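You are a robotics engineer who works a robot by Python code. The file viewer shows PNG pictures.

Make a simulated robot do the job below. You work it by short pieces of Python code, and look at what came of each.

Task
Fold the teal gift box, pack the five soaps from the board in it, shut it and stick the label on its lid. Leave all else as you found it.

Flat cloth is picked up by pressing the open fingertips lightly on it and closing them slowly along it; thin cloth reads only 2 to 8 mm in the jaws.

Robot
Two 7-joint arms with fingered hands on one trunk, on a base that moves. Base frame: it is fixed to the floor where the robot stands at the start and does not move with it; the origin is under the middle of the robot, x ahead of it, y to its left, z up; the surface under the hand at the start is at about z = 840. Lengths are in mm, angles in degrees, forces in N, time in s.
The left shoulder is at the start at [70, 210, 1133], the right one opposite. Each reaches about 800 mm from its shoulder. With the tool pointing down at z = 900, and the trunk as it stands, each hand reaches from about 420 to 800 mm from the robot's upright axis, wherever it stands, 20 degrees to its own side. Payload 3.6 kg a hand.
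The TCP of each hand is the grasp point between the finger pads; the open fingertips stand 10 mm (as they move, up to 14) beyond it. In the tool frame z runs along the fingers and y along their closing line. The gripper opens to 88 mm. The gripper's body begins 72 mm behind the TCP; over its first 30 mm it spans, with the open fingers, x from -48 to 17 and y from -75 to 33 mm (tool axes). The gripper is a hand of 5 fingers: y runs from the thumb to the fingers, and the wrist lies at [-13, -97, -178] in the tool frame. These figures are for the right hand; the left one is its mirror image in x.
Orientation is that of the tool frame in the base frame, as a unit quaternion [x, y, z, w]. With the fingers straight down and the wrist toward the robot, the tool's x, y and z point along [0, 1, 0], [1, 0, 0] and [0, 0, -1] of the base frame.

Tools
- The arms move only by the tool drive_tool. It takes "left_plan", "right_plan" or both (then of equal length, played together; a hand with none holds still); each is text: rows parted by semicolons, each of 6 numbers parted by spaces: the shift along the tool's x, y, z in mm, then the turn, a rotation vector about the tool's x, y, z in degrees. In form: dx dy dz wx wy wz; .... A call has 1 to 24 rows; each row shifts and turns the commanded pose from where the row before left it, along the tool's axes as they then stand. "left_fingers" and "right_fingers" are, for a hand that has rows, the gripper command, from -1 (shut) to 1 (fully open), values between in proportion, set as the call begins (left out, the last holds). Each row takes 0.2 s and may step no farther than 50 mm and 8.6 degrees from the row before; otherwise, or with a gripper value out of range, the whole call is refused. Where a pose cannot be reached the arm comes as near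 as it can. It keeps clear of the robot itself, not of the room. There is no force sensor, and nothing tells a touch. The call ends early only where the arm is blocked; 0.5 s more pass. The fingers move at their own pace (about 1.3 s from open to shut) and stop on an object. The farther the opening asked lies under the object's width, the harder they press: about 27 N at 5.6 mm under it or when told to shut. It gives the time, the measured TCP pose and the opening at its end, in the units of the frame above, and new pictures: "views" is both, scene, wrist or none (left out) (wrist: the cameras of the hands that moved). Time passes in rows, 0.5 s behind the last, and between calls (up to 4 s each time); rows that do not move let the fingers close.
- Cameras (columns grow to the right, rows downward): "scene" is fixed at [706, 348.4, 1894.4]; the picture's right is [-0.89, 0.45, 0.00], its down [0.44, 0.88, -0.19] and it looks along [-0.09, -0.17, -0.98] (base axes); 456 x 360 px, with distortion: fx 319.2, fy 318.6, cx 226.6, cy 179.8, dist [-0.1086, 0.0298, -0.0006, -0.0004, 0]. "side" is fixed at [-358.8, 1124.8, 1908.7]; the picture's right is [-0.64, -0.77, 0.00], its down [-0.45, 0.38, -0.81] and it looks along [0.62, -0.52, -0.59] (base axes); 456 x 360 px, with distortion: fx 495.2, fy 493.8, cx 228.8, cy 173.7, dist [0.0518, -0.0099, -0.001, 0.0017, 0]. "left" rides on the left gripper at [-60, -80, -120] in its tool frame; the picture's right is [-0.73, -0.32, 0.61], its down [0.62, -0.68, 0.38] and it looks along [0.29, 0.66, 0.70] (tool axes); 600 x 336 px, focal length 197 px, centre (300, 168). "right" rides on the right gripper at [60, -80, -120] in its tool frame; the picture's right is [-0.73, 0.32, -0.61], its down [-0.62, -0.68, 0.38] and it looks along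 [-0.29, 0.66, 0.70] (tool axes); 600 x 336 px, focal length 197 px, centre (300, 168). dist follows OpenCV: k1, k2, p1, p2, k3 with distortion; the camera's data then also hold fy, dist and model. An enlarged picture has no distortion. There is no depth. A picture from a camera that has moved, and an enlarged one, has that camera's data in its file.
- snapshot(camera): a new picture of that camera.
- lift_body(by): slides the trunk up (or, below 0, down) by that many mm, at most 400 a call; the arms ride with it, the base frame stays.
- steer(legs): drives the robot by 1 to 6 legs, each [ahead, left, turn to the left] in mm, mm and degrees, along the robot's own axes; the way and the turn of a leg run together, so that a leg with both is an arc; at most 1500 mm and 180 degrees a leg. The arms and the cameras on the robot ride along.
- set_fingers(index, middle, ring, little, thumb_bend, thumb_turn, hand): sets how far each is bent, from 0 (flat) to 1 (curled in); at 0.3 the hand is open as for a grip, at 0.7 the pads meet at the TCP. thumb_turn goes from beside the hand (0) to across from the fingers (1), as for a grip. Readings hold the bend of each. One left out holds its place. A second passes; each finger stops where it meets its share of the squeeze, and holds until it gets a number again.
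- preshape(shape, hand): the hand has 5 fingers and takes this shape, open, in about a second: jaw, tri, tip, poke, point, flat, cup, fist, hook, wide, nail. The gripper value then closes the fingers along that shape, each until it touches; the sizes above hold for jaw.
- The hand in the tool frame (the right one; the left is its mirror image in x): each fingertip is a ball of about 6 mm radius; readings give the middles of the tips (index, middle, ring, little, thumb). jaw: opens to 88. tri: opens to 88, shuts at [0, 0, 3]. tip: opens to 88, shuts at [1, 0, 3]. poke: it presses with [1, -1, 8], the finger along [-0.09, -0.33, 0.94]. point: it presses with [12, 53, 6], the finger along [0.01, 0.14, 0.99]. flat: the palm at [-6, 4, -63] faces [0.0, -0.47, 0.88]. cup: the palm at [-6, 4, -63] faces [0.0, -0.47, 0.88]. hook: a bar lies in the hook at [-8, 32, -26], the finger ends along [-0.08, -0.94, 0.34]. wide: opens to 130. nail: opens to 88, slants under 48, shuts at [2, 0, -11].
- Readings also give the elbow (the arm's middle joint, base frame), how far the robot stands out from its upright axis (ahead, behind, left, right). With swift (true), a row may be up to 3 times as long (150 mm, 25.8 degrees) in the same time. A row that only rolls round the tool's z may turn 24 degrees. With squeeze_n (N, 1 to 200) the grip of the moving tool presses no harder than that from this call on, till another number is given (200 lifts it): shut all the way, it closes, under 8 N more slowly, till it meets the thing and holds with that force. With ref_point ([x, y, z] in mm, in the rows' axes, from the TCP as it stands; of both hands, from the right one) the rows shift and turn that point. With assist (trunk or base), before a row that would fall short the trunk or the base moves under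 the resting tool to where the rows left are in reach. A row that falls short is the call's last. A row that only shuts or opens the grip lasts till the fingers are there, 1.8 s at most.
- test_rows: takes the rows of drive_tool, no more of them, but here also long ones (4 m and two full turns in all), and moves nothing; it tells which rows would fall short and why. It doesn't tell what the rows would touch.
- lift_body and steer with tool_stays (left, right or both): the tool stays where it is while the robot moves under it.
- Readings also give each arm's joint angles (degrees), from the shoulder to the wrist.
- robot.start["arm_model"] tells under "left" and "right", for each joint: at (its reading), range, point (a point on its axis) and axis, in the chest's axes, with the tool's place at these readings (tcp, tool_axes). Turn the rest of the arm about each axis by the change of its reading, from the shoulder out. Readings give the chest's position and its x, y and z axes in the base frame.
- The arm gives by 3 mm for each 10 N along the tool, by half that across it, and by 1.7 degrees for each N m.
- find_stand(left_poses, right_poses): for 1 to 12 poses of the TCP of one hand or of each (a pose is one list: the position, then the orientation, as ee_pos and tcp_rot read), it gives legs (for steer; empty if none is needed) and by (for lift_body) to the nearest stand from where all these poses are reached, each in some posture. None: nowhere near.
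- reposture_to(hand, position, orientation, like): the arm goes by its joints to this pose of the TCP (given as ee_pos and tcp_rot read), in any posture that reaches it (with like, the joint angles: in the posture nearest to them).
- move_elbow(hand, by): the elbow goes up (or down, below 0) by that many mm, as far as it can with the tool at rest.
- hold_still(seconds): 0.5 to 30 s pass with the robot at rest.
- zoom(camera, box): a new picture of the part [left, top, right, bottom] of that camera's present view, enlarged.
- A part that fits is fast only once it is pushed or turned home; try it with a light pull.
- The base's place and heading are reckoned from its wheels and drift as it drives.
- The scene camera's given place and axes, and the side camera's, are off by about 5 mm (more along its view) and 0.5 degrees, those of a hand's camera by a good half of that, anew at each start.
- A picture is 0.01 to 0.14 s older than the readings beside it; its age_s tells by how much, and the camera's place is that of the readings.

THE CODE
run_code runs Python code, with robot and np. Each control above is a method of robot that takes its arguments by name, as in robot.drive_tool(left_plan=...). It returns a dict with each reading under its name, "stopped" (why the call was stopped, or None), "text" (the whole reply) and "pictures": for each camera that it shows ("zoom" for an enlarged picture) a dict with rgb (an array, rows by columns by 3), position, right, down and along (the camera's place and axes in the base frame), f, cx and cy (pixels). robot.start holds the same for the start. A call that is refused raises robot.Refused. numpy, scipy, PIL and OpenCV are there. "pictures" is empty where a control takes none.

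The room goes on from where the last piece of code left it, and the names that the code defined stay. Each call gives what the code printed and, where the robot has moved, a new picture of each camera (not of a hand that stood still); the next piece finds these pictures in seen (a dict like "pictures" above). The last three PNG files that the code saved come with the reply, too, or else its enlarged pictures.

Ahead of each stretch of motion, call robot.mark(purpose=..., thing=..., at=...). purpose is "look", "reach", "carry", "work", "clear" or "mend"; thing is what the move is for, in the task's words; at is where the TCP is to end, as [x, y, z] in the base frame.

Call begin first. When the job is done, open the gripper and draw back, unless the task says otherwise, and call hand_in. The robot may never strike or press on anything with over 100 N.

Request:
begin()

```text
The code runs in /workdir/runs/start0.
t: 0.0
left_ee_pos: [367.2, 435.3, 1054.4]
left_tcp_rot: [0.707, 0.707, -0.001, 0.0]
left_opening: 87.6
left_shape: jaw
left_bend: [0.3, 0.3, 0.3, 0.3, 0.3, 0.97]
left_fingertips: [[-4.7, 49.2, 2.0], [9.4, 50.3, 3.1], [22.7, 50.2, -0.2], [35.7, 47.3, -16.2], [0.1, -50.0, 1.8]]
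left_joint angles: [-61.5, 72.7, 88.8, 126.1, 86.6, -80.9, 18.9]
left_elbow: [13.6, 512.6, 1103.7]
right_ee_pos: [544.4, 22.0, 1064.2]
right_tcp_rot: [0.706, 0.708, -0.001, -0.001]
right_opening: 87.7
right_shape: jaw
right_bend: [0.3, 0.3, 0.3, 0.3, 0.3, 0.97]
right_fingertips: [[4.8, 48.6, 1.8], [-8.6, 50.1, 2.2], [-23.3, 50.3, 0.5], [-36.4, 47.7, -16.3], [0.0, -49.5, 1.0]]
right_joint angles: [111.5, 16.5, -96.2, 94.7, -105.9, 80.9, -99.7]
right_elbow: [353.0, -269.6, 1241.8]
trunk travel left (down, up): [-669.0, 271.0]
robot x, y, heading: [-1.2, -1.4, 0.0]
stands out: [609.0, 267.0, 573.0, 327.0]
chest position: [1.9, 2.3, 1132.9]
chest axes: [[1.0, 0.0, -0.0021], [0.0, 1.0, -0.0016], [0.0021, 0.0016, 1.0]]
at 0 s; pictures: scene, right, left, side
```

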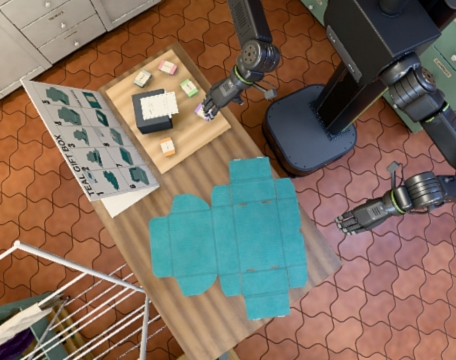

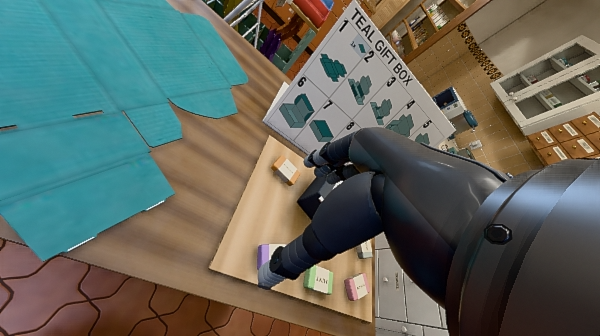

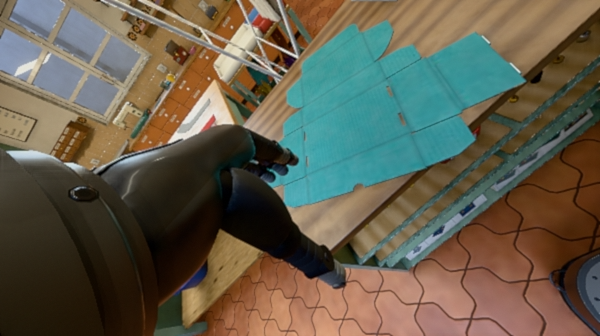

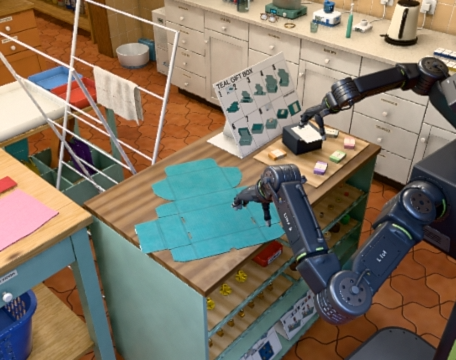

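```python
import os, json
from PIL import Image
print(robot.start.keys())
print(robot.start['arm_model'])
for k,v in robot.start['pictures'].items():
    print(k,{a:(b if a!='rgb' else b.shape) for a,b in v.items()})
def Z(cam,box,name):
    r=robot.zoom(camera=cam,box=box)
    p=r['pictures']['zoom']
    Image.fromarray(p['rgb']).save(name)
    return p
p1=Z('side',[205,50,315,165],'a.png')
p2=Z('scene',[15,65,165,225],'b.png')
p3=Z('right',[255,0,465,170],'c.png')
print(p1['rgb'].shape,{a:b for a,b in p1.items() if a!='rgb'})
```

```text
dict_keys(['stopped', 'text', 't', 'left_ee_pos', 'left_tcp_rot', 'left_opening', 'left_shape', 'left_bend', 'left_fingertips', 'left_joint angles', 'left_elbow', 'right_ee_pos', 'right_tcp_rot', 'right_opening', 'right_shape', 'right_bend', 'right_fingertips', 'right_joint angles', 'right_elbow', 'trunk travel left (down, up)', 'robot x, y, heading', 'stands out', 'chest position', 'chest axes', 'pictures', 'arm_model'])
{'left': {'at': [-61.49, 72.68, 88.83, 126.06, 86.56, -80.95, 18.95], 'range': [[-66.0, 170.0], [-23.0, 147.0], [-147.0, 147.0], [2.0, 144.0], [-164.0, 164.0], [-81.0, 81.0], [-172.0, 172.0]], 'point': [[67.6, 140.6, 0.5], [67.6, 208.5, 0.6], [43.6, 296.4, -12.4], [12.1, 510.1, -29.9], [98.7, 507.6, 15.2], [264.8, 443.9, 102.0], [298.1, 443.9, 58.2]], 'axis': [[0.0, -1.0, -0.0016], [0.4791, 0.0014, -0.8778], [0.2614, -0.9549, 0.1411], [0.4618, -0.0047, -0.887], [-0.839, 0.322, -0.4385], [-0.2594, -0.9453, -0.1978], [-0.6043, -0.0008, 0.7968]], 'slides': [False, False, False, False, False, False, False], 'tcp': [362.3, 431.5, -75.5], 'tool_axes': [[0.0008, 1.0, 0.0016], [1.0, -0.0008, 0.0031], [0.0031, 0.0016, -1.0]]}, 'right': {'at': [111.47, 16.47, -96.19, 94.66, -105.94, 80.86, -99.7], 'range': [[-66.0, 170.0], [-23.0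, 147.0], [-147.0, 147.0], [2.0, 144.0], [-164.0, 164.0], [-81.0, 81.0], [-172.0, 172.0]], 'point': [[67.6, -144.1, 0.1], [67.6, -212.1, 0.0], [149.7, -238.2, 32.4], [350.0, -271.4, 108.2], [397.8, -186.7, 116.2], [443.0, 6.0, 111.6], [476.3, 6.1, 67.7]], 'axis': [[0.0, -1.0, -0.0016], [0.368, 0.0015, -0.9298], [0.8917, -0.284, 0.3524], [-0.3374, 0.1019, 0.9358], [0.2283, 0.9733, -0.0237], [-0.7855, 0.1697, -0.5951], [0.6042, 0.0021, -0.7969]], 'slides': [False, False, False, False, False, False, False], 'tcp': [540.4, 19.1, -66.0], 'tool_axes': [[-0.0003, 1.0, 0.0025], [1.0, 0.0003, 0.0029], [0.0029, 0.0025, -1.0]]}}
scene {'position': array([ 706. ,  348.4, 1894.4]), 'right': array([-0.8936,  0.4488,  0.    ]), 'down': array([ 0.4405,  0.8771, -0.1916]), 'along': array([-0.086 , -0.1712, -0.9815]), 'f': 319.2, 'cx': 226.6, 'cy': 179.8, 'fy': 318.6, 'dist': array([-0.1086,  0.0298, -0.0006, -0.0004,  0.    ]), 'model': 'radial', 'age_s': 0.042, 'rgb': (360, 456, 3)}
right {'position': array([ 467.3,   82.8, 1185. ]), 'right': array([ 0.324 , -0.7253,  0.6074]), 'down': array([-0.6813, -0.6244, -0.3821]), 'along': array([ 0.6564, -0.29  , -0.6965]), 'f': 197.3, 'cx': 300.0, 'cy': 168.0, 'age_s': 0.038, 'rgb': (336, 600, 3)}
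left {'position': array([ 287.4,  376.3, 1175.5]), 'right': array([-0.3245, -0.7264, -0.606 ]), 'down': array([-0.6815,  0.6238, -0.3828]), 'along': array([ 0.656 ,  0.2888, -0.6974]), 'f': 197.3, 'cx': 300.0, 'cy': 168.0, 'age_s': 0.016, 'rgb': (336, 600, 3)}
side {'position': array([-358.8, 1124.8, 1908.7]), 'right': array([-0.6406, -0.7679,  0.    ]), 'down': array([-0.4529,  0.3778, -0.8076]), 'along': array([ 0.6201, -0.5173, -0.5898]), 'f': 495.2, 'cx': 228.8, 'cy': 173.7, 'fy': 493.8, 'dist': array([ 0.0518, -0.0099, -0.001 ,  0.0017,  0.    ]), 'model': 'radial', 'age_s': 0.049, 'rgb': (360, 456, 3)}
(360, 456, 3) {'position': array([-358.8, 1124.8, 1908.7]), 'right': array([-0.6406, -0.7679,  0.    ]), 'down': array([-0.4529,  0.3778, -0.8076]), 'along': array([ 0.6201, -0.5173, -0.5898]), 'f': 1550.2, 'cx': 130.4, 'cy': 386.8, 'age_s': 0.049}
at 0 s; pictures: a.png, b.png, c.png
```

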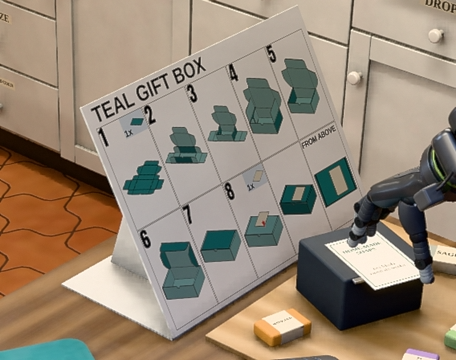

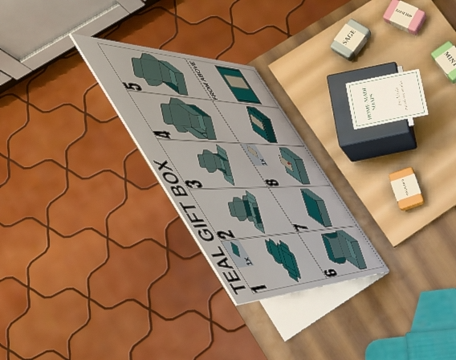

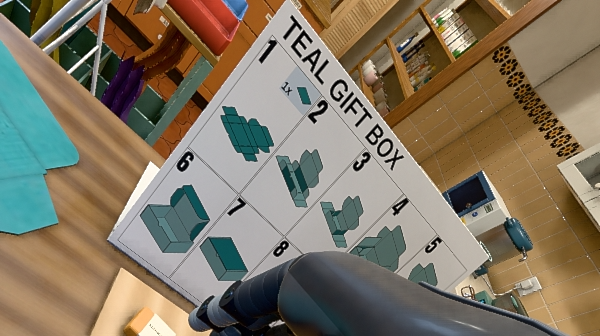

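```python
def ZZ(cam,box):
    r=robot.zoom(camera=cam,box=box)
    return r['pictures']['zoom']
def up(a,s=2):
    im=Image.fromarray(a); return im.resize((int(im.width*s),int(im.height*s)),Image.LANCZOS)
a=ZZ('side',[225,72,275,112]); up(a['rgb']).save('a.png')
b=ZZ('side',[255,62,305,102]); up(b['rgb']).save('b.png')
c=ZZ('side',[235,102,305,157]); up(c['rgb']).save('c.png')
print(a['f'],b['f'],c['f'])
```

```text
4462.0 4452.6 3231.7
at 0 s; pictures: a.png, b.png, c.png
```

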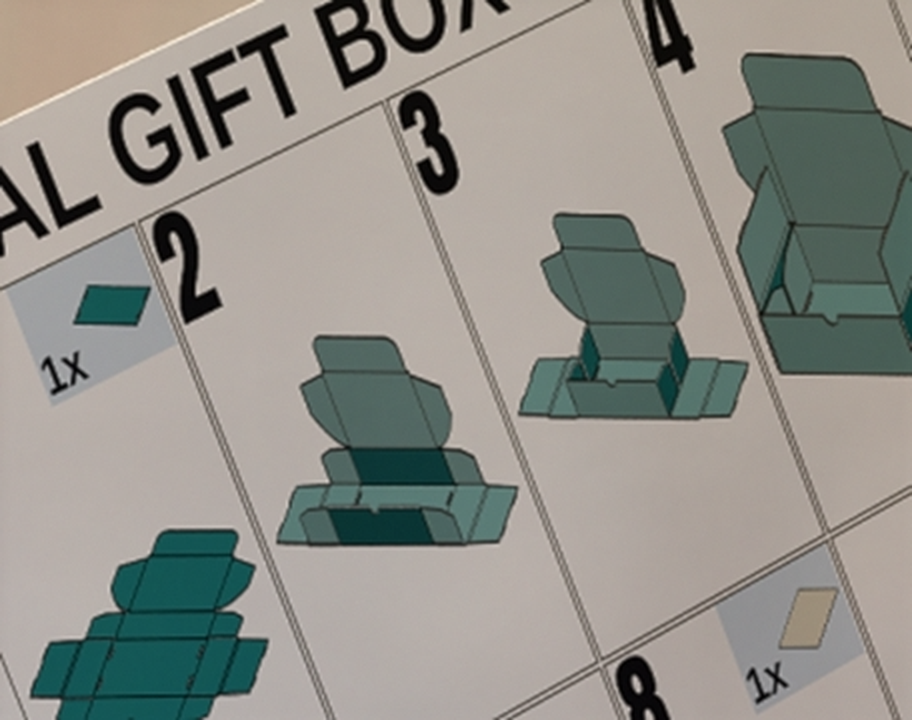

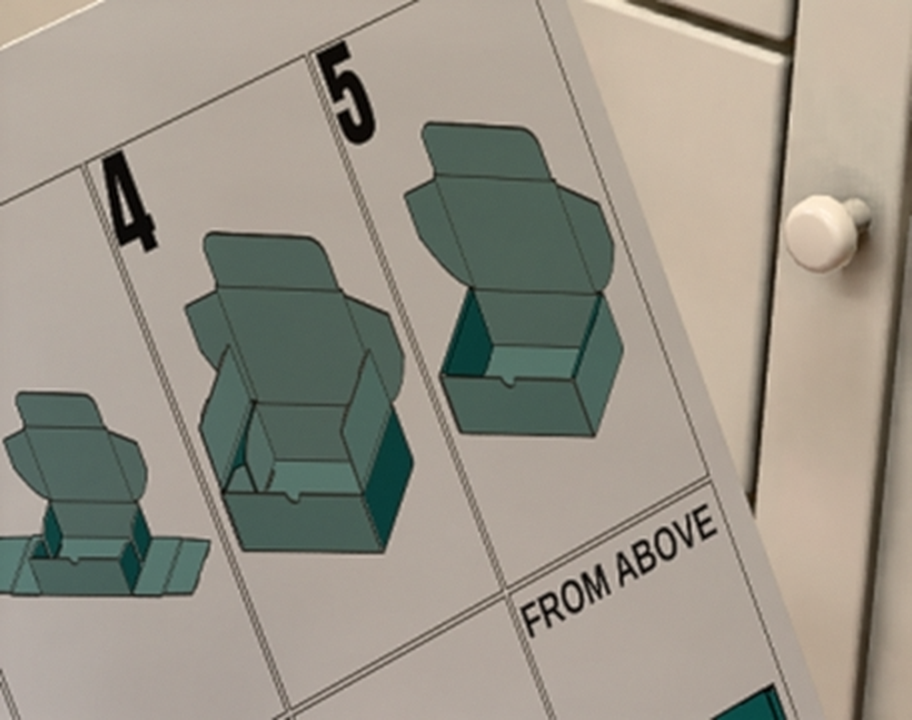

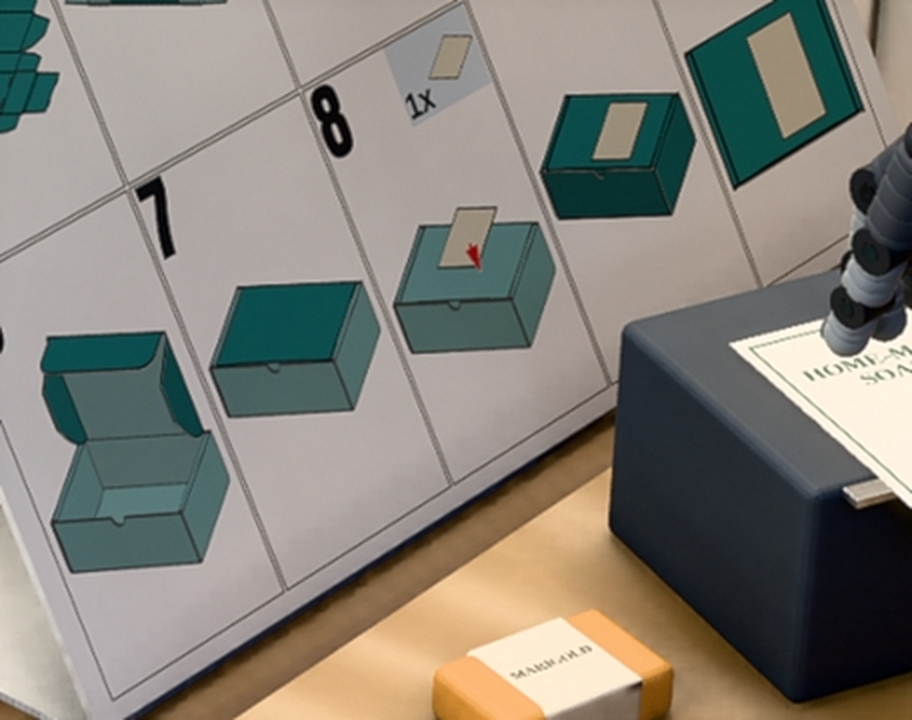

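```python
a=ZZ('right',[320,30,400,100]); up(a['rgb'],1.6).save('a.png')
b=ZZ('right',[365,60,445,125]); up(b['rgb'],1.6).save('b.png')
c=ZZ('scene',[135,145,335,335]); up(c['rgb']).save('c.png')
```

```text
at 0 s; pictures: a.png, b.png, c.png
```

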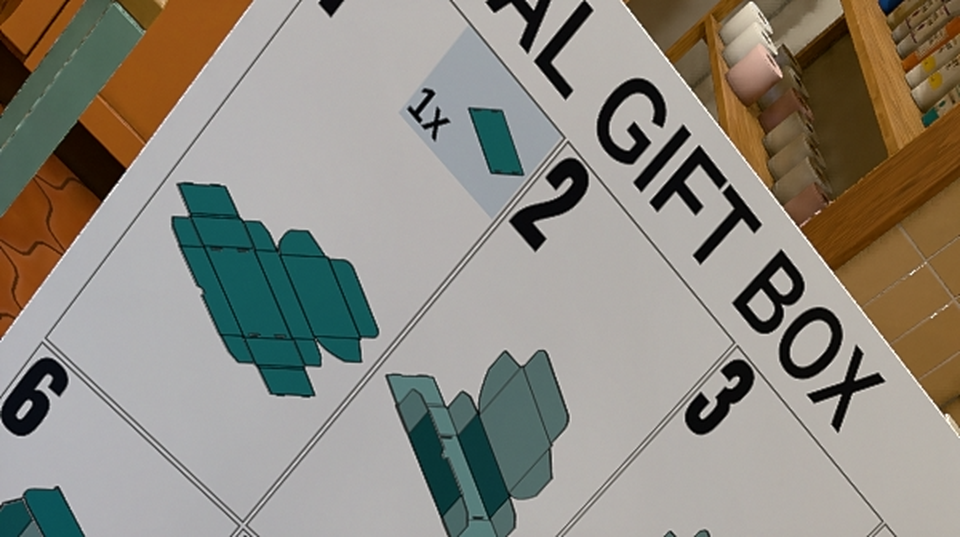

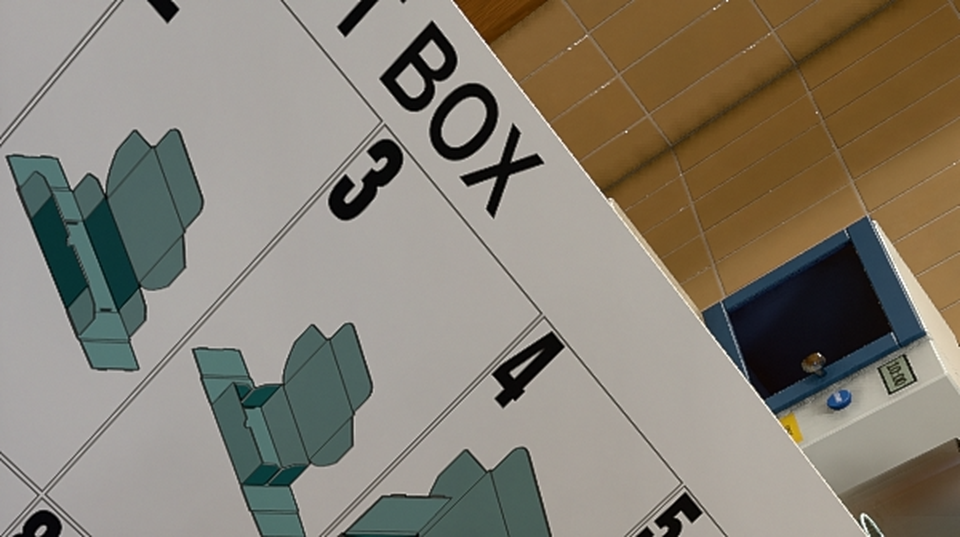

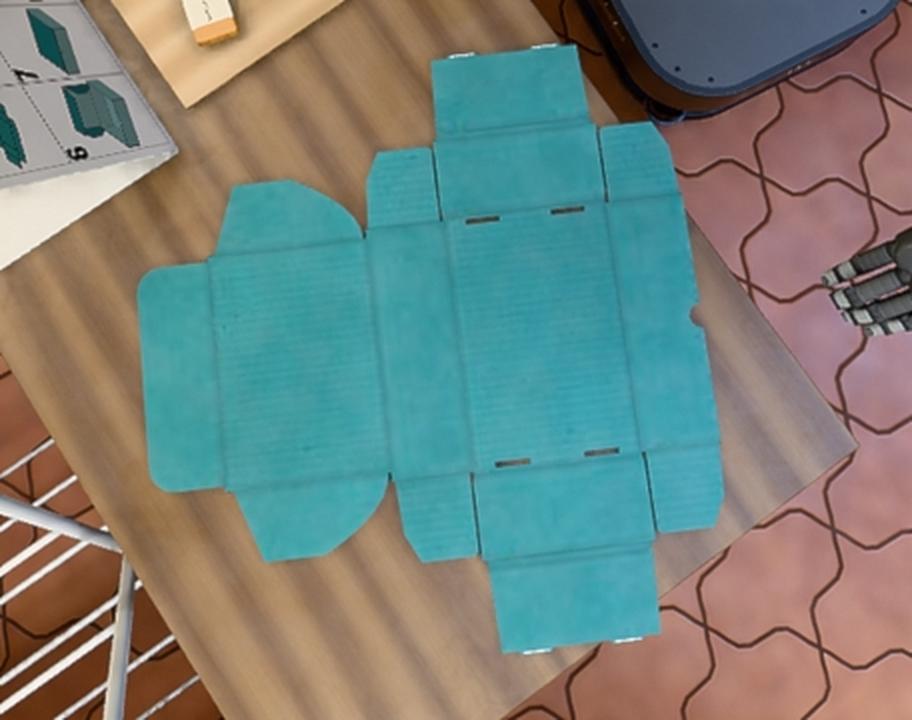

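```python
import cv2
from scipy.spatial.transform import Rotation as Rot
from PIL import ImageDraw
np.set_printoptions(precision=1,suppress=True,linewidth=160)
def proj(p,P):
    P=np.atleast_2d(np.array(P,float))-p['position']
    x=P@p['right'];y=P@p['down'];z=P@p['along']
    x=x/z;y=y/z
    if p.get('dist') is not None:
        k1,k2,p1,p2,k3=p['dist'];r2=x*x+y*y
        d=1+k1*r2+k2*r2*r2+k3*r2**3
        x,y=x*d+2*p1*x*y+p2*(r2+2*x*x),y*d+p1*(r2+2*y*y)+2*p2*x*y
    u=np.stack([p['f']*x+p['cx'],p.get('fy',p['f'])*y+p['cy']],1)
    u[z<=1]=-1e4
    return u
def ray(p,u,v):
    x=(u-p['cx'])/p['f'];y=(v-p['cy'])/p.get('fy',p['f'])
    if p.get('dist') is not None:
        q=cv2.undistortPoints(np.array([[[x,y]]],float),np.eye(3),np.array(p['dist']))[0,0];x,y=q
    d=p['along']+x*p['right']+y*p['down']
    return np.array(p['position'],float),d/np.linalg.norm(d)
def onz(p,u,v,z):
    o,d=ray(p,u,v);return o+d*(z-o[2])/d[2]
def tri(obs):
    A=np.zeros((3,3));b=np.zeros(3);rs=[ray(*o) for o in obs]
    for o,d in rs:
        M=np.eye(3)-np.outer(d,d);A+=M;b+=M@o
    X=np.linalg.solve(A,b)
    return X,[np.linalg.norm(np.cross(X-o,d)) for o,d in rs]
def ortho(ps,xr,yr,z,s=1.0,grid=50):
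    # up = +x, left=+y
    xs=np.arange(xr[1],xr[0],-1/s);ys=np.arange(yr[1],yr[0],-1/s)
    X,Y=np.meshgrid(xs,ys,indexing='ij')
    P=np.stack([X.ravel(),Y.ravel(),np.full(X.size,z)],1)
    out=np.zeros(X.shape+(3,),np.uint8)
    if isinstance(ps,dict): ps=[ps]
    for p in ps:
        uv=proj(p,P).astype(np.float32)
        U=uv[:,0].reshape(X.shape);V=uv[:,1].reshape(X.shape)
        im=cv2.remap(p['rgb'],U-0.5,V-0.5,cv2.INTER_CUBIC)
        m=(U>1)&(V>1)&(U<p['rgb'].shape[1]-1)&(V<p['rgb'].shape[0]-1)
        out[m]=im[m]
    im=Image.fromarray(out);d=ImageDraw.Draw(im,'RGBA')
    if grid:
        for x in range(int(np.ceil(xr[0]/grid)*grid),int(xr[1]),grid):
            d.line([(0,(xr[1]-x)*s),(im.width,(xr[1]-x)*s)],fill=(255,255,0,70));d.text((2,(xr[1]-x)*s),str(x),fill=(255,255,0,255))
        for y in range(int(np.ceil(yr[0]/grid)*grid),int(yr[1]),grid):
            d.line([((yr[1]-y)*s,0),((yr[1]-y)*s,im.height)],fill=(255,255,0,70));d.text(((yr[1]-y)*s+2,2),str(y),fill=(255,255,0,255))
    return im
S0=robot.start['pictures']
tiles=[]
for u in range(60,360,75):
    for v in range(30,360,60):
        tiles.append(ZZ('scene',[u-5,v-5,min(u+85,456),min(v+65,360)]))
tiles0=tiles
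ortho([S0['scene']]+tiles,(330,1030),(-300,750),840,1.2).save('a.png')
sd=[ZZ('side',[u-5,v-5,u+85,v+65]) for u in range(80,380,75) for v in range(110,300,60)]
ortho([S0['side']]+sd,(330,1030),(-300,750),840,1.2).save('b.png')
```

```text
at 0 s; pictures: a.png, b.png
```

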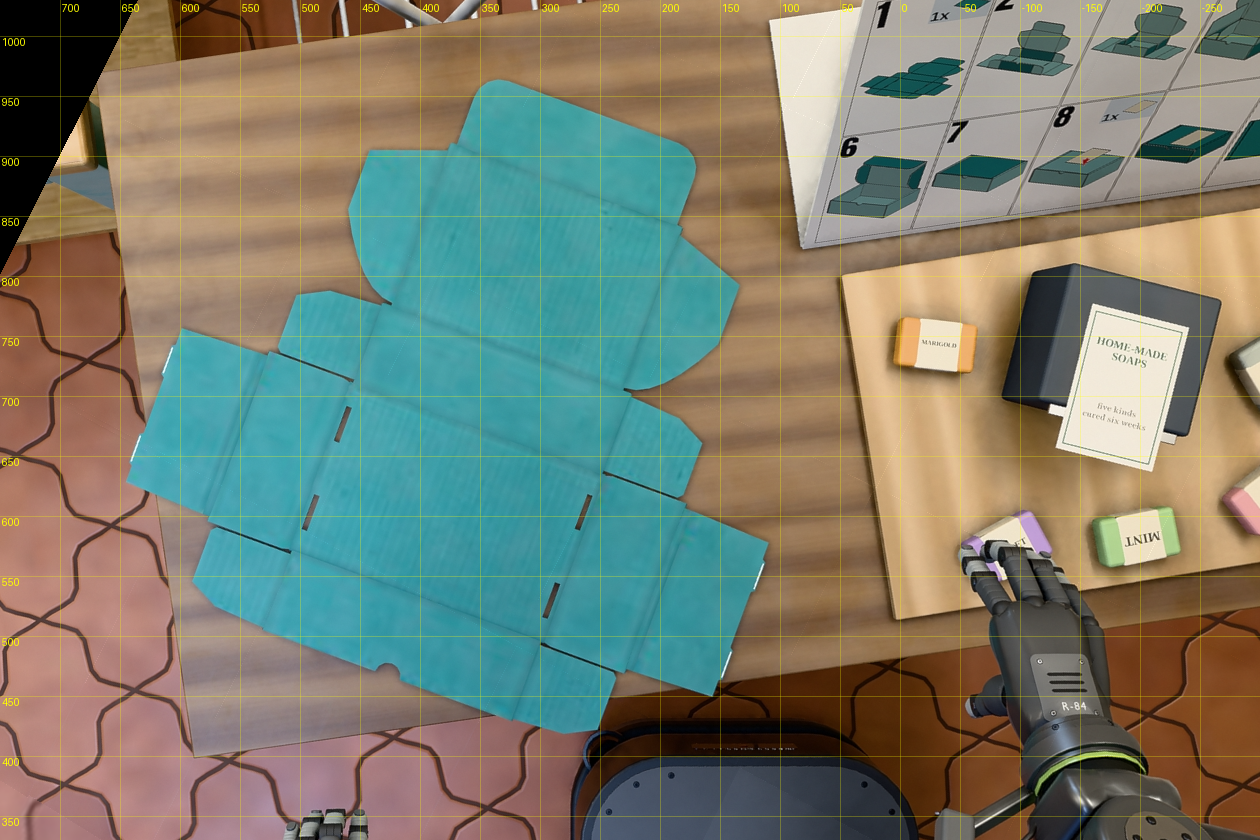

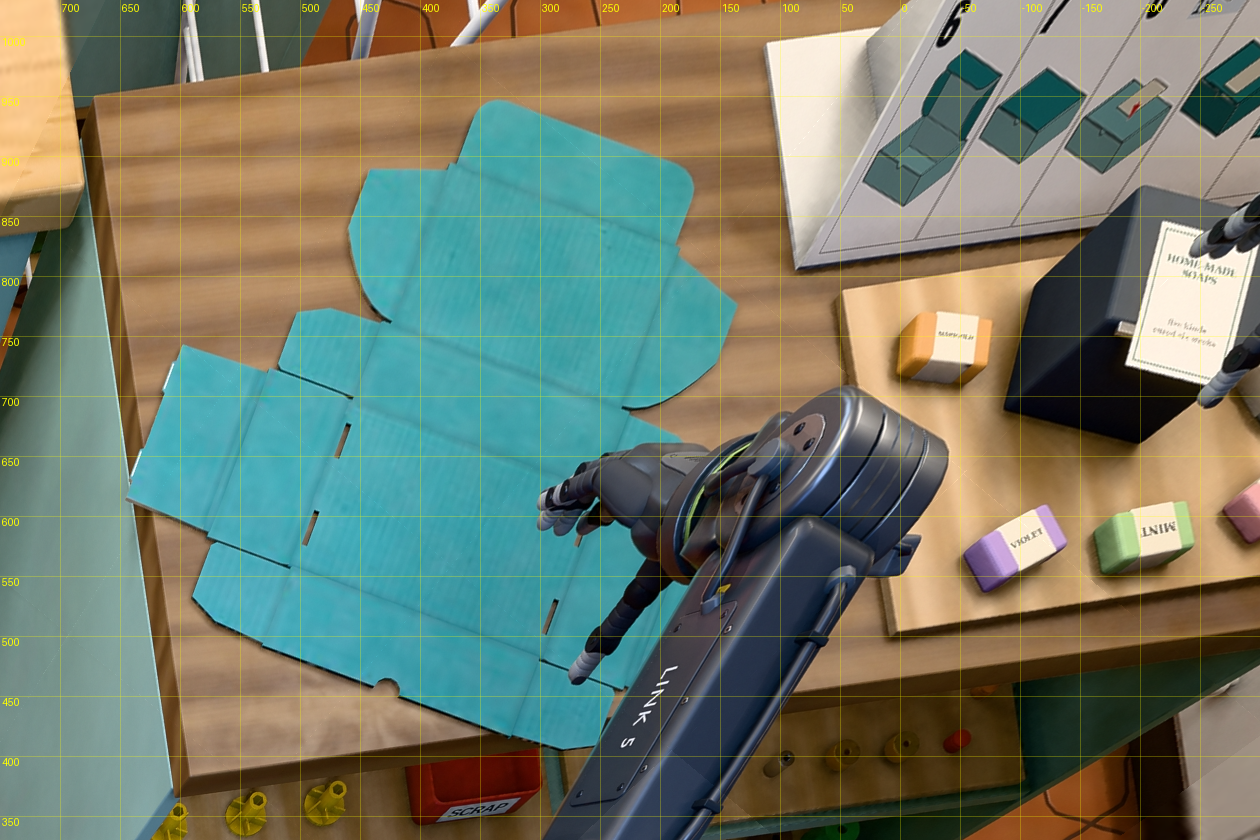

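```python
lt=[ZZ('left',[u-8,max(v-6,0),min(u+108,600),v+62]) for u in range(250,550,100) for v in range(0,220,56)]
ortho([S0['left']]+lt,(330,1030),(-300,750),840,1.2).save('a.png')
rt=[ZZ('right',[max(u-8,0),max(v-6,0),min(u+108,600),min(v+62,336)]) for u in range(0,400,100) for v in range(0,336,56)]
ortho([S0['right']]+rt,(330,1030),(-300,750),840,1.2).save('b.png')
```

```text
at 0 s; pictures: a.png, b.png
```

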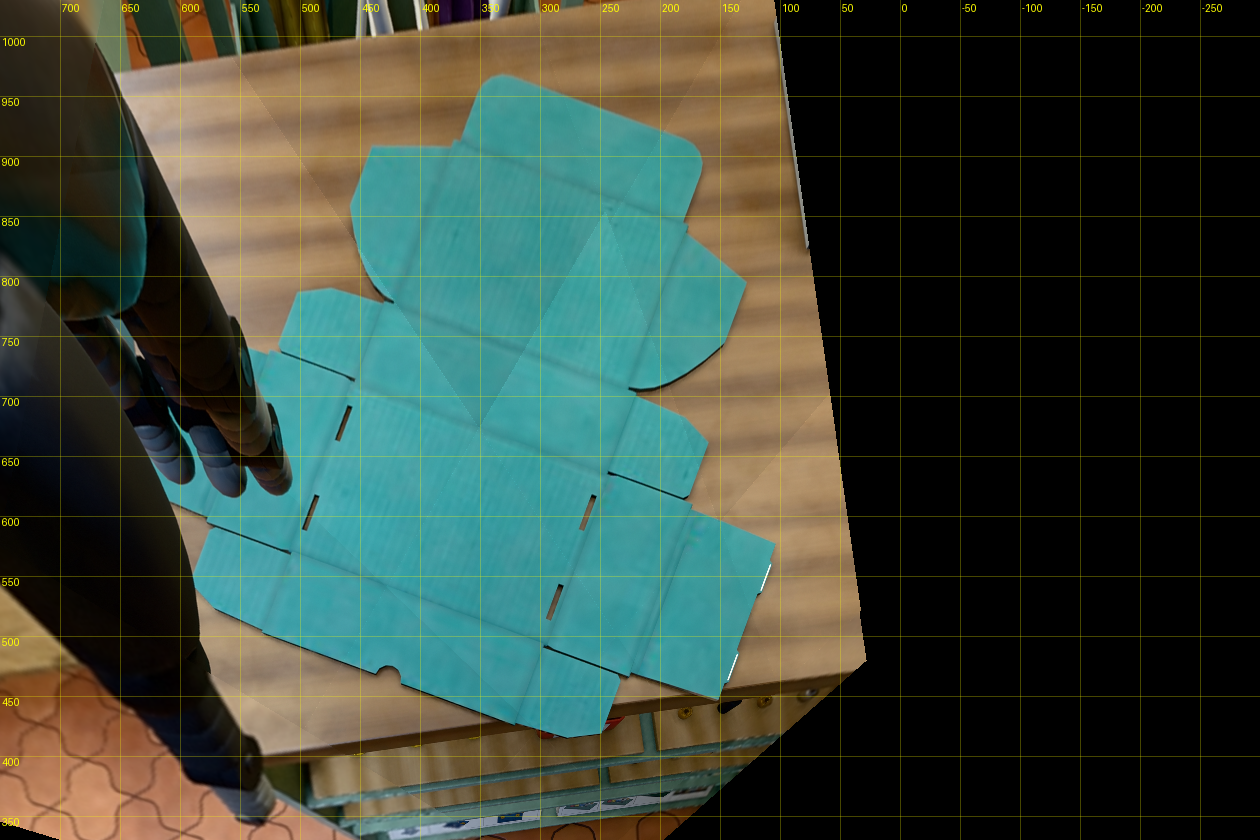

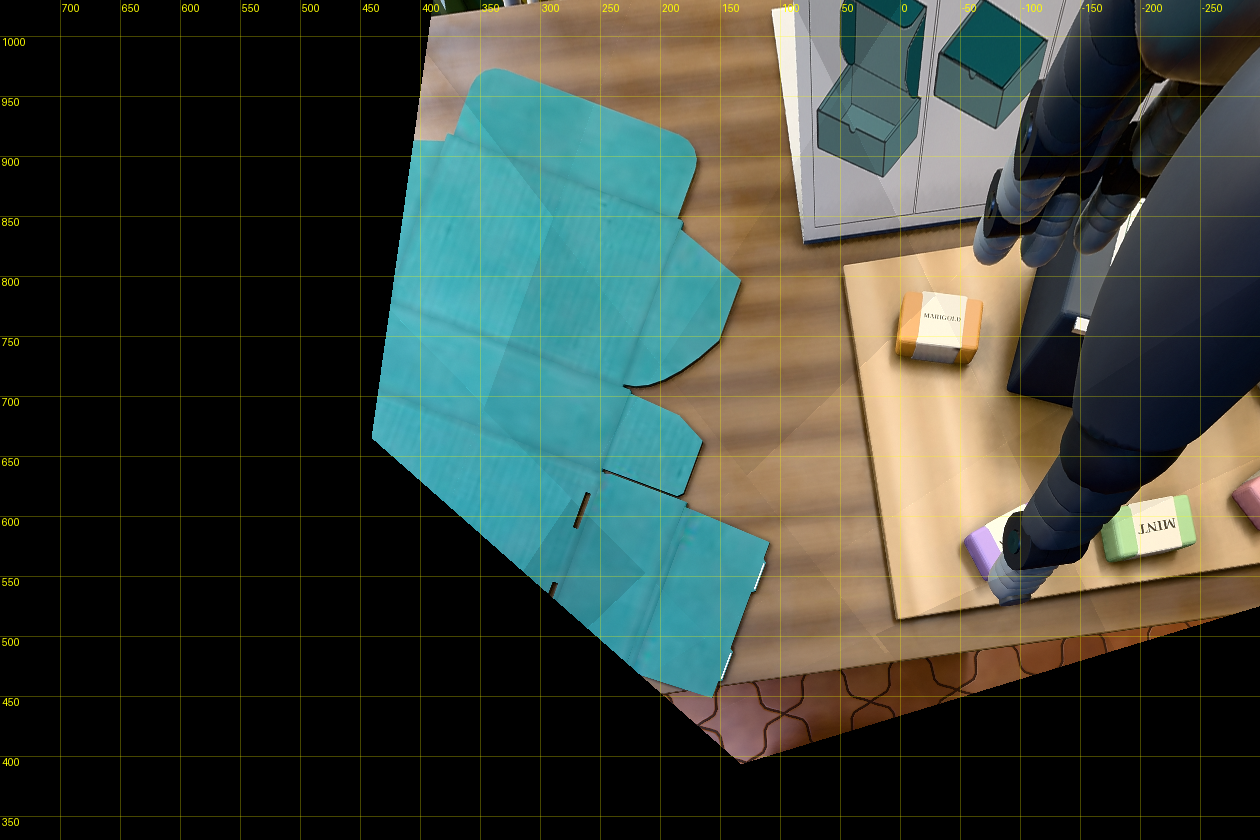

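```python
from scipy.optimize import least_squares
def orth_arr(ps,xr,yr,z,s): return np.array(ortho(ps,xr,yr,z,s,grid=0))
s=2.0;xr=(330,1030);yr=(-300,750)
O={'scene':orth_arr([S0['scene']]+tiles,xr,yr,840,s),'side':orth_arr([S0['side']]+sd,xr,yr,840,s),'left':orth_arr([S0['left']]+lt,xr,yr,840,s),'right':orth_arr([S0['right']]+rt,xr,yr,840,s)}
pts=[(182,328),(127,481),(768,543),(712,696),(369,150),(740,284),(343,424),(311,512),(583,512),(551,600),(353,380),(291,551),(603,473),(541,644),(389,668),(297,294),(702,443),(193,579),(490,85),(690,150),(626,390),(390,303),(455,146),(680,230)]
def feat(a):
    a=a.astype(np.float32); return cv2.GaussianBlur(((a[...,1]+a[...,2])/2-a[...,0])/(a.sum(2)+30)*300,(0,0),1.0)
F={k:feat(v) for k,v in O.items()}
obs=[]
for i,(c,r) in enumerate(pts):
    c=int(c/1.2*s);r=int(r/1.2*s);h=36
    T=F['scene'][r-h:r+h,c-h:c+h]
    P=np.array([xr[1]-r/s,yr[1]-c/s,840]);row=[('scene',P)]
    for k in ['side','left','right']:
        r0=r+(30 if k=='side' else 0);m=24
        W=F[k][r0-h-m:r0+h+m,c-h-m:c+h+m]
        R=cv2.matchTemplate(W,T,cv2.TM_CCOEFF_NORMED);_,mx,_,loc=cv2.minMaxLoc(R)
        if mx>0.9 and O[k][r0-h:r0+h,c-h:c+h].sum(2).min()>0:
            Q=np.array([xr[1]-(r0-m+loc[1])/s,yr[1]-(c-m+loc[0])/s,840]);row.append((k,Q))
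    obs.append(row);print(i,P[:2],[(k,(Q-P)[:2]) for k,Q in row[1:]])
a=ZZ('left',[280,150,400,215]); up(a['rgb'],1.6).save('a.png')
b=ZZ('left',[430,25,540,165]); up(b['rgb'],1.6).save('b.png')
c=ZZ('side',[225,160,305,230]); up(c['rgb'],2).save('c.png')
```

```text
0 [757.  598.5] [('side', array([-13.5,  -0.5]))]
1 [629.5 644.5] []
2 [577.5 110. ] [('left', array([-0.5, -5.5])), ('right', array([ 0.5, -0.5]))]
3 [450. 157.] [('right', array([-0.5,  1. ]))]
4 [905.  442.5] [('side', array([-16.,   0.])), ('left', array([ 3., -2.]))]
5 [793.5 133.5] [('side', array([-16. ,   1.5])), ('left', array([ 2., -6.])), ('right', array([ 4.5, -1. ]))]
6 [677.  464.5] [('side', array([-14.5,   0.5]))]
7 [603.5 491. ] [('left', array([-1.,  0.]))]
8 [603.5 264.5] [('right', array([1.5, 1.5]))]
9 [530. 291.] []
10 [713.5 456. ] []
11 [571.  507.5] [('left', array([-0.5,  0. ]))]
12 [636.  247.5] []
13 [493.5 299.5] []
14 [473.5 426. ] [('left', array([-2.5, -0.5]))]
15 [785.  502.5] [('side', array([-14.5,   0. ])), ('left', array([ 2. , -0.5]))]
16 [661. 165.] [('left', array([ 0.5, -5. ])), ('right', array([2.5, 0. ]))]
17 [547.5 589.5] [('side', array([-13.5,   0.5])), ('left', array([-1. ,  1.5]))]
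18 [959.5 342. ] [('side', array([-17. ,   0.5])), ('left', array([ 4. , -3.5])), ('right', array([9. , 2.5]))]
19 [905. 175.] [('side', array([-17.5,   1.5])), ('left', array([ 3. , -5.5])), ('right', array([ 7. , -0.5]))]
20 [705.  228.5] [('side', array([-16.,   0.])), ('left', array([ 0. , -5.5]))]
21 [777.5 425. ] [('side', array([-14.5,   1. ])), ('left', array([ 2., -1.]))]
22 [908.5 371. ] [('side', array([-16.5,   0.5])), ('left', array([ 3., -3.])), ('right', array([8. , 2.5]))]
23 [838.5 183.5] [('side', array([-16.5,   1.5])), ('left', array([ 2.5, -5. ])), ('right', array([ 5. , -0.5]))]
at 0 s; pictures: a.png, b.png, c.png
```

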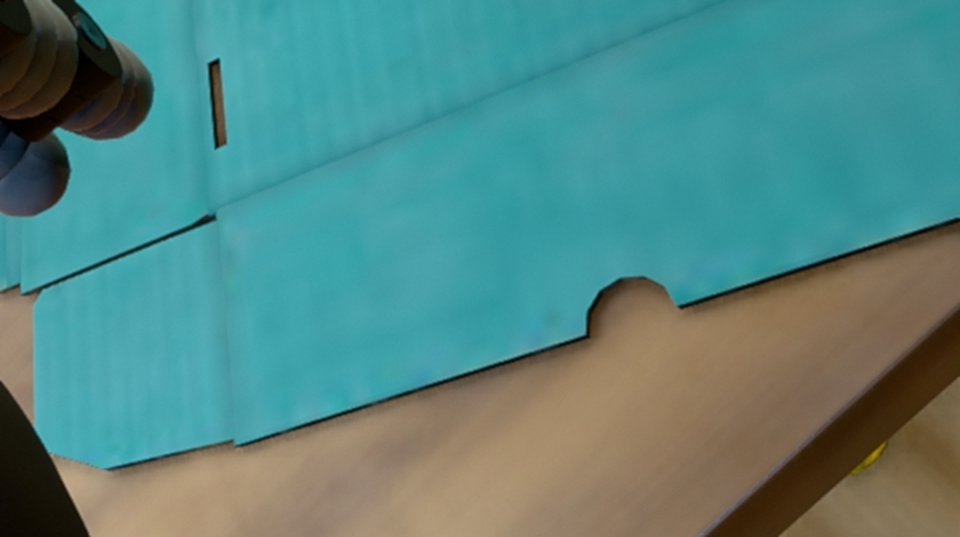

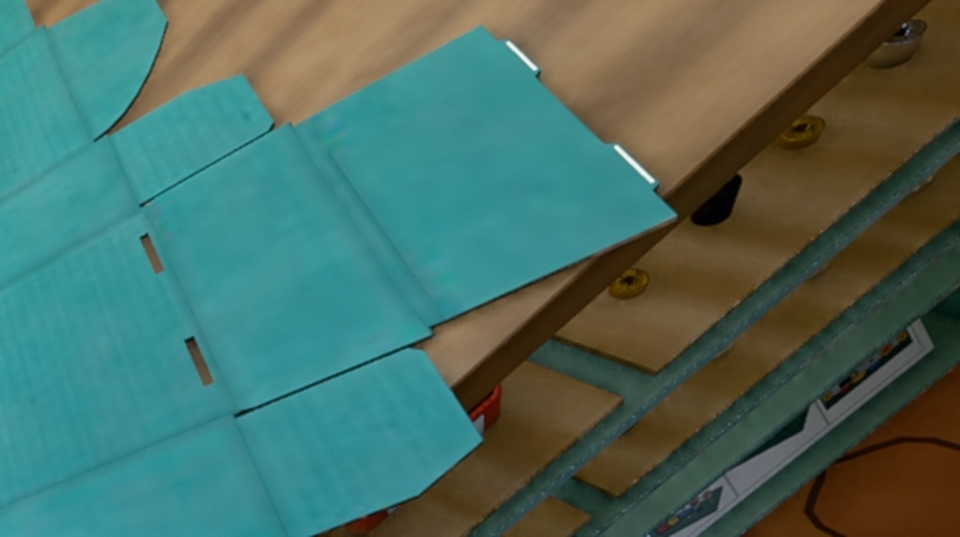

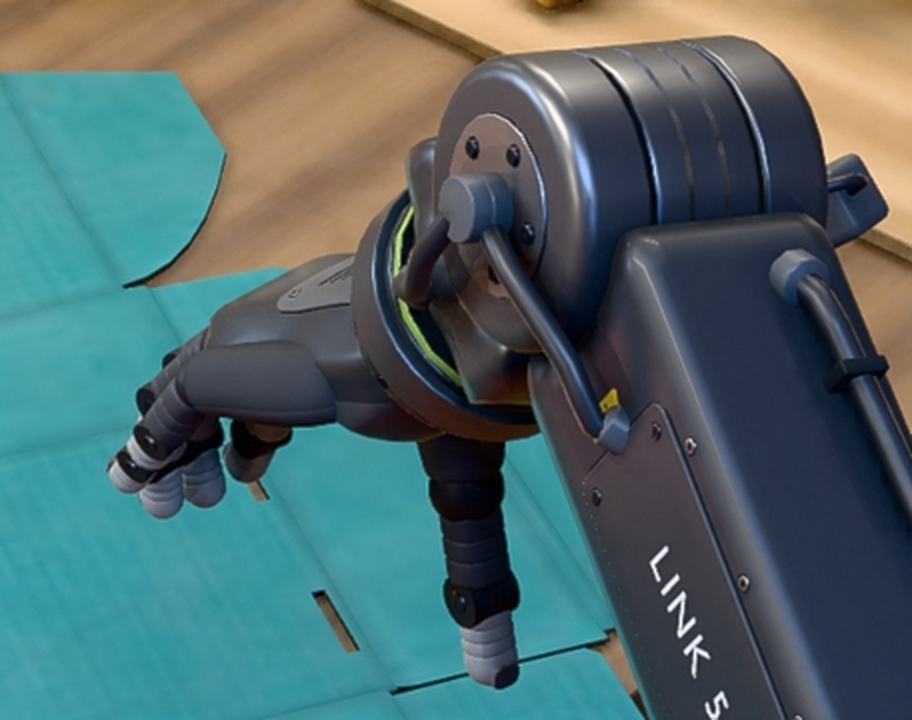

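```python
st=robot.start
def pose(r,h): return np.array(r[h+'_ee_pos'],float),Rot.from_quat(r[h+'_tcp_rot']).as_matrix()
def tipsW(r,h):
    p,R=pose(r,h);return p+np.array(r[h+'_fingertips'])@R.T
def showtips(cam,r,h,half=28,sc=2):
    T=tipsW(r,h);c=proj(S0[cam],T.mean(0)+[0,0,30])[0]
    p=ZZ(cam,[int(c[0]-half*1.27),int(c[1]-half),int(c[0]+half*1.27),int(c[1]+half)])
    im=up(p['rgb'],sc);d=ImageDraw.Draw(im)
    for u in proj(p,T)*sc: d.ellipse([u[0]-3,u[1]-3,u[0]+3,u[1]+3],fill=(255,0,0))
    print(cam,h,proj(p,T)*sc)
    return p,im
pa,im=showtips('scene',st,'left',38);im.save('a.png')
pb,im=showtips('scene',st,'right',38);im.save('b.png')
pc,im=showtips('side',st,'right',34);im.save('c.png')
```

```text
scene left [[315.7 346.1]
 [335.4 390.7]
 [362.6 430.6]
 [414.4 464.8]
 [609.7 211.1]]
scene right [[434.2 493.7]
 [410.  458.7]
 [387.5 415.7]
 [372.2 351.8]
 [717.7 340.7]]
side right [[369.7 456.8]
 [395.4 442.3]
 [427.2 422.3]
 [466.1 366.2]
 [615.4 574.3]]
at 0 s; pictures: a.png, b.png, c.png
```

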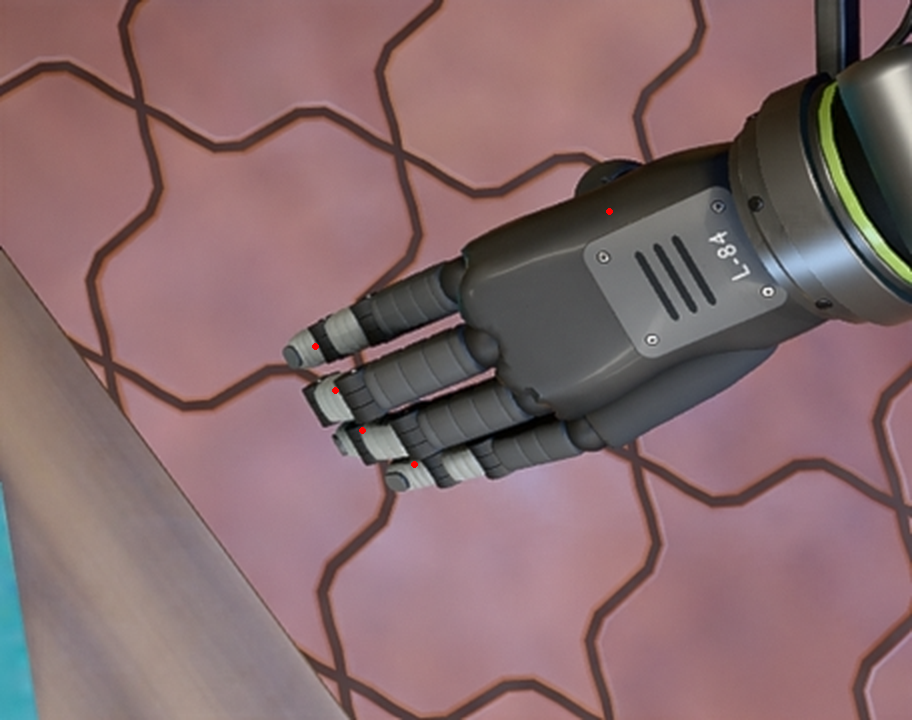

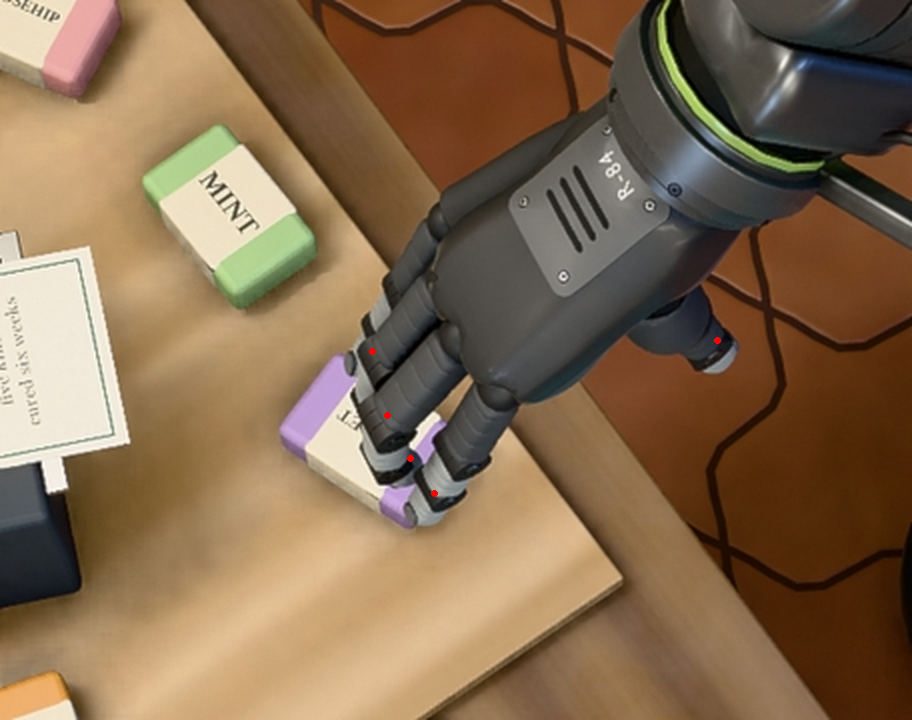

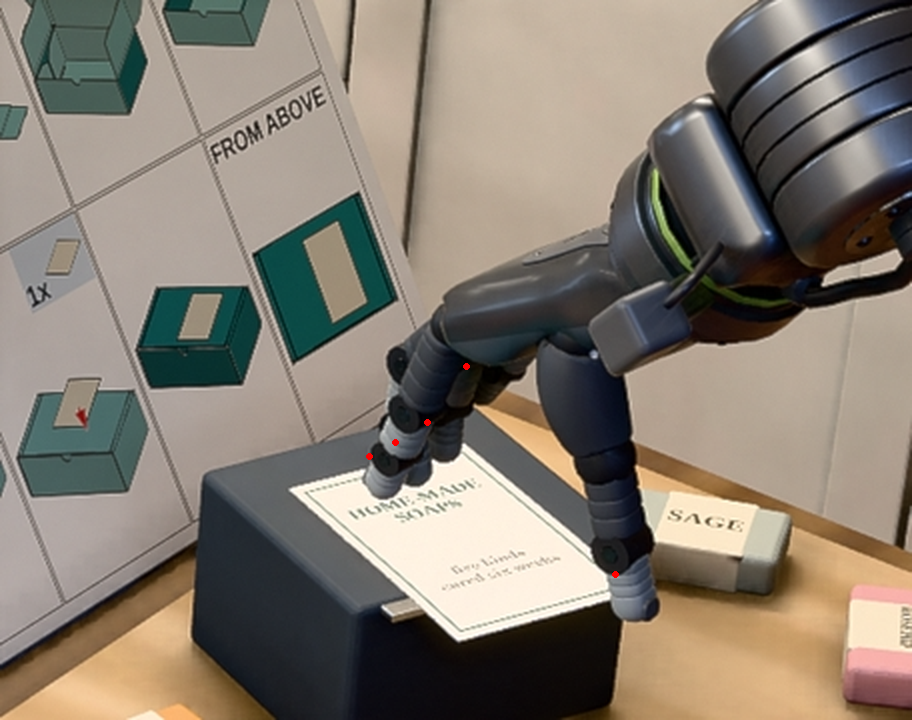

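```python
def corr(p,c):
    # c: 3 shift (camera axes), 3 rot deg (camera axes)
    M=np.stack([p['right'],p['down'],p['along']],1)
    U,_,Vt=np.linalg.svd(M);M=U@Vt
    q=dict(p);q['position']=p['position']+M@c[:3]
    M2=M@Rot.from_rotvec(np.radians(c[3:])).as_matrix()
    q['right'],q['down'],q['along']=M2.T
    return q
def lookfp(cam,r,h,idx,half,sc=2):
    T=tipsW(r,h)[idx];c=proj(S0[cam],T.mean(0))[0]
    p=ZZ(cam,[max(0,int(c[0]-half*1.78)),max(0,int(c[1]-half)),int(c[0]+half*1.78),min(336,int(c[1]+half))])
    im=up(p['rgb'],sc);d=ImageDraw.Draw(im)
    for u in proj(p,tipsW(r,h))*sc: d.ellipse([u[0]-3,u[1]-3,u[0]+3,u[1]+3],fill=(255,0,0))
    print(cam,h,proj(p,tipsW(r,h))*sc)
    return p,im
pl,im=lookfp('left',st,'left',[0,4],85,1.7);im.save('a.png')
pr,im=lookfp('right',st,'right',[0,4],85,1.7);im.save('b.png')
TL=tipsW(st,'left');TR=tipsW(st,'right')
fo=[('scene',pa,TL[0],(300,352)),('scene',pa,TL[3],(403,477)),('scene',pb,TR[0],(428,508)),('scene',pb,TR[4],(720,356)),
('side',pc,TR[0],(383,480)),('side',pc,TR[4],(633,600)),('side',pc,TR[2],(446,444)),('side',c,TL[4],(490,665)),('side',c,TL[2],(162,497)),('side',c,TL[1],(203,487))]
cams=['scene','side','left','right']
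ob=[r for r in obs if len(r)>1]
def res(x):
    C={k:x[6*i:6*i+6] for i,k in enumerate(cams)};z=x[24];out=[]
    for k in cams:
        sg=np.array([4,4,7,.45,.45,.45])*(0.55 if k in('left','right') else 1);out+=list(C[k]/sg)
    out.append((z-841.5)/5)
    Q={k:corr(S0[k],C[k]) for k in cams}
    for row in ob:
        W=np.array([onz(Q[k],*proj(S0[k],P)[0],z)[:2] for k,P in row]);out+=list(((W-W.mean(0))/0.7).ravel())
    for k,p,T,uv in fo:
        o,d=ray(corr(p,C[k]),uv[0]/2,uv[1]/2);out+=list(np.cross(T-o,d)/1.5)
    return np.array(out)
x0=np.zeros(25);x0[24]=841.5
sol=least_squares(res,x0)
np.set_printoptions(precision=2)
print(sol.x[:24].reshape(4,6),sol.x[24],sol.cost,len(sol.fun))
cov=np.linalg.inv(sol.jac.T@sol.jac);print(np.sqrt(np.diag(cov)))
print(sol.fun[-30:].reshape(-1,3)*1.5)
CAL={k:sol.x[6*i:6*i+6] for i,k in enumerate(cams)}
```

```text
left left [[454.3 140. ]
 [420.7 170. ]
 [381.3 194.4]
 [310.8 210.2]
 [596.4 509.3]]
right right [[566.  137.3]
 [600.3 163.8]
 [639.8 192.4]
 [713.4 207.1]
 [427.8 512.7]]
[[-1.63 -3.15 -4.23  0.01  0.2   0.04]
 [-2.   -1.01  0.69  0.26 -0.13  0.06]
 [ 0.78 -0.22  1.68 -0.03 -0.11  0.  ]
 [-0.36  1.57 -0.22 -0.1  -0.15 -0.22]] 842.7111657344656 10.793300614491178 165
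[3.   2.97 2.04 0.18 0.19 0.11 2.54 2.31 3.89 0.09 0.1  0.1  1.16 1.08 1.25 0.11 0.09 0.08 1.39 1.11 1.42 0.12 0.16 0.12 1.35]
[[-1.24 -1.01  0.32]
 [ 1.   -0.73 -0.46]
 [-0.08 -0.41  0.17]
 [ 1.23  2.   -1.09]
 [-0.04 -1.05  1.32]
 [ 0.12 -0.1   0.25]
 [-1.07 -0.78 -0.16]
 [ 0.34  0.88 -0.45]
 [ 0.    0.06 -0.05]
 [-0.13  0.66 -0.64]]
at 0 s; pictures: a.png, b.png
```

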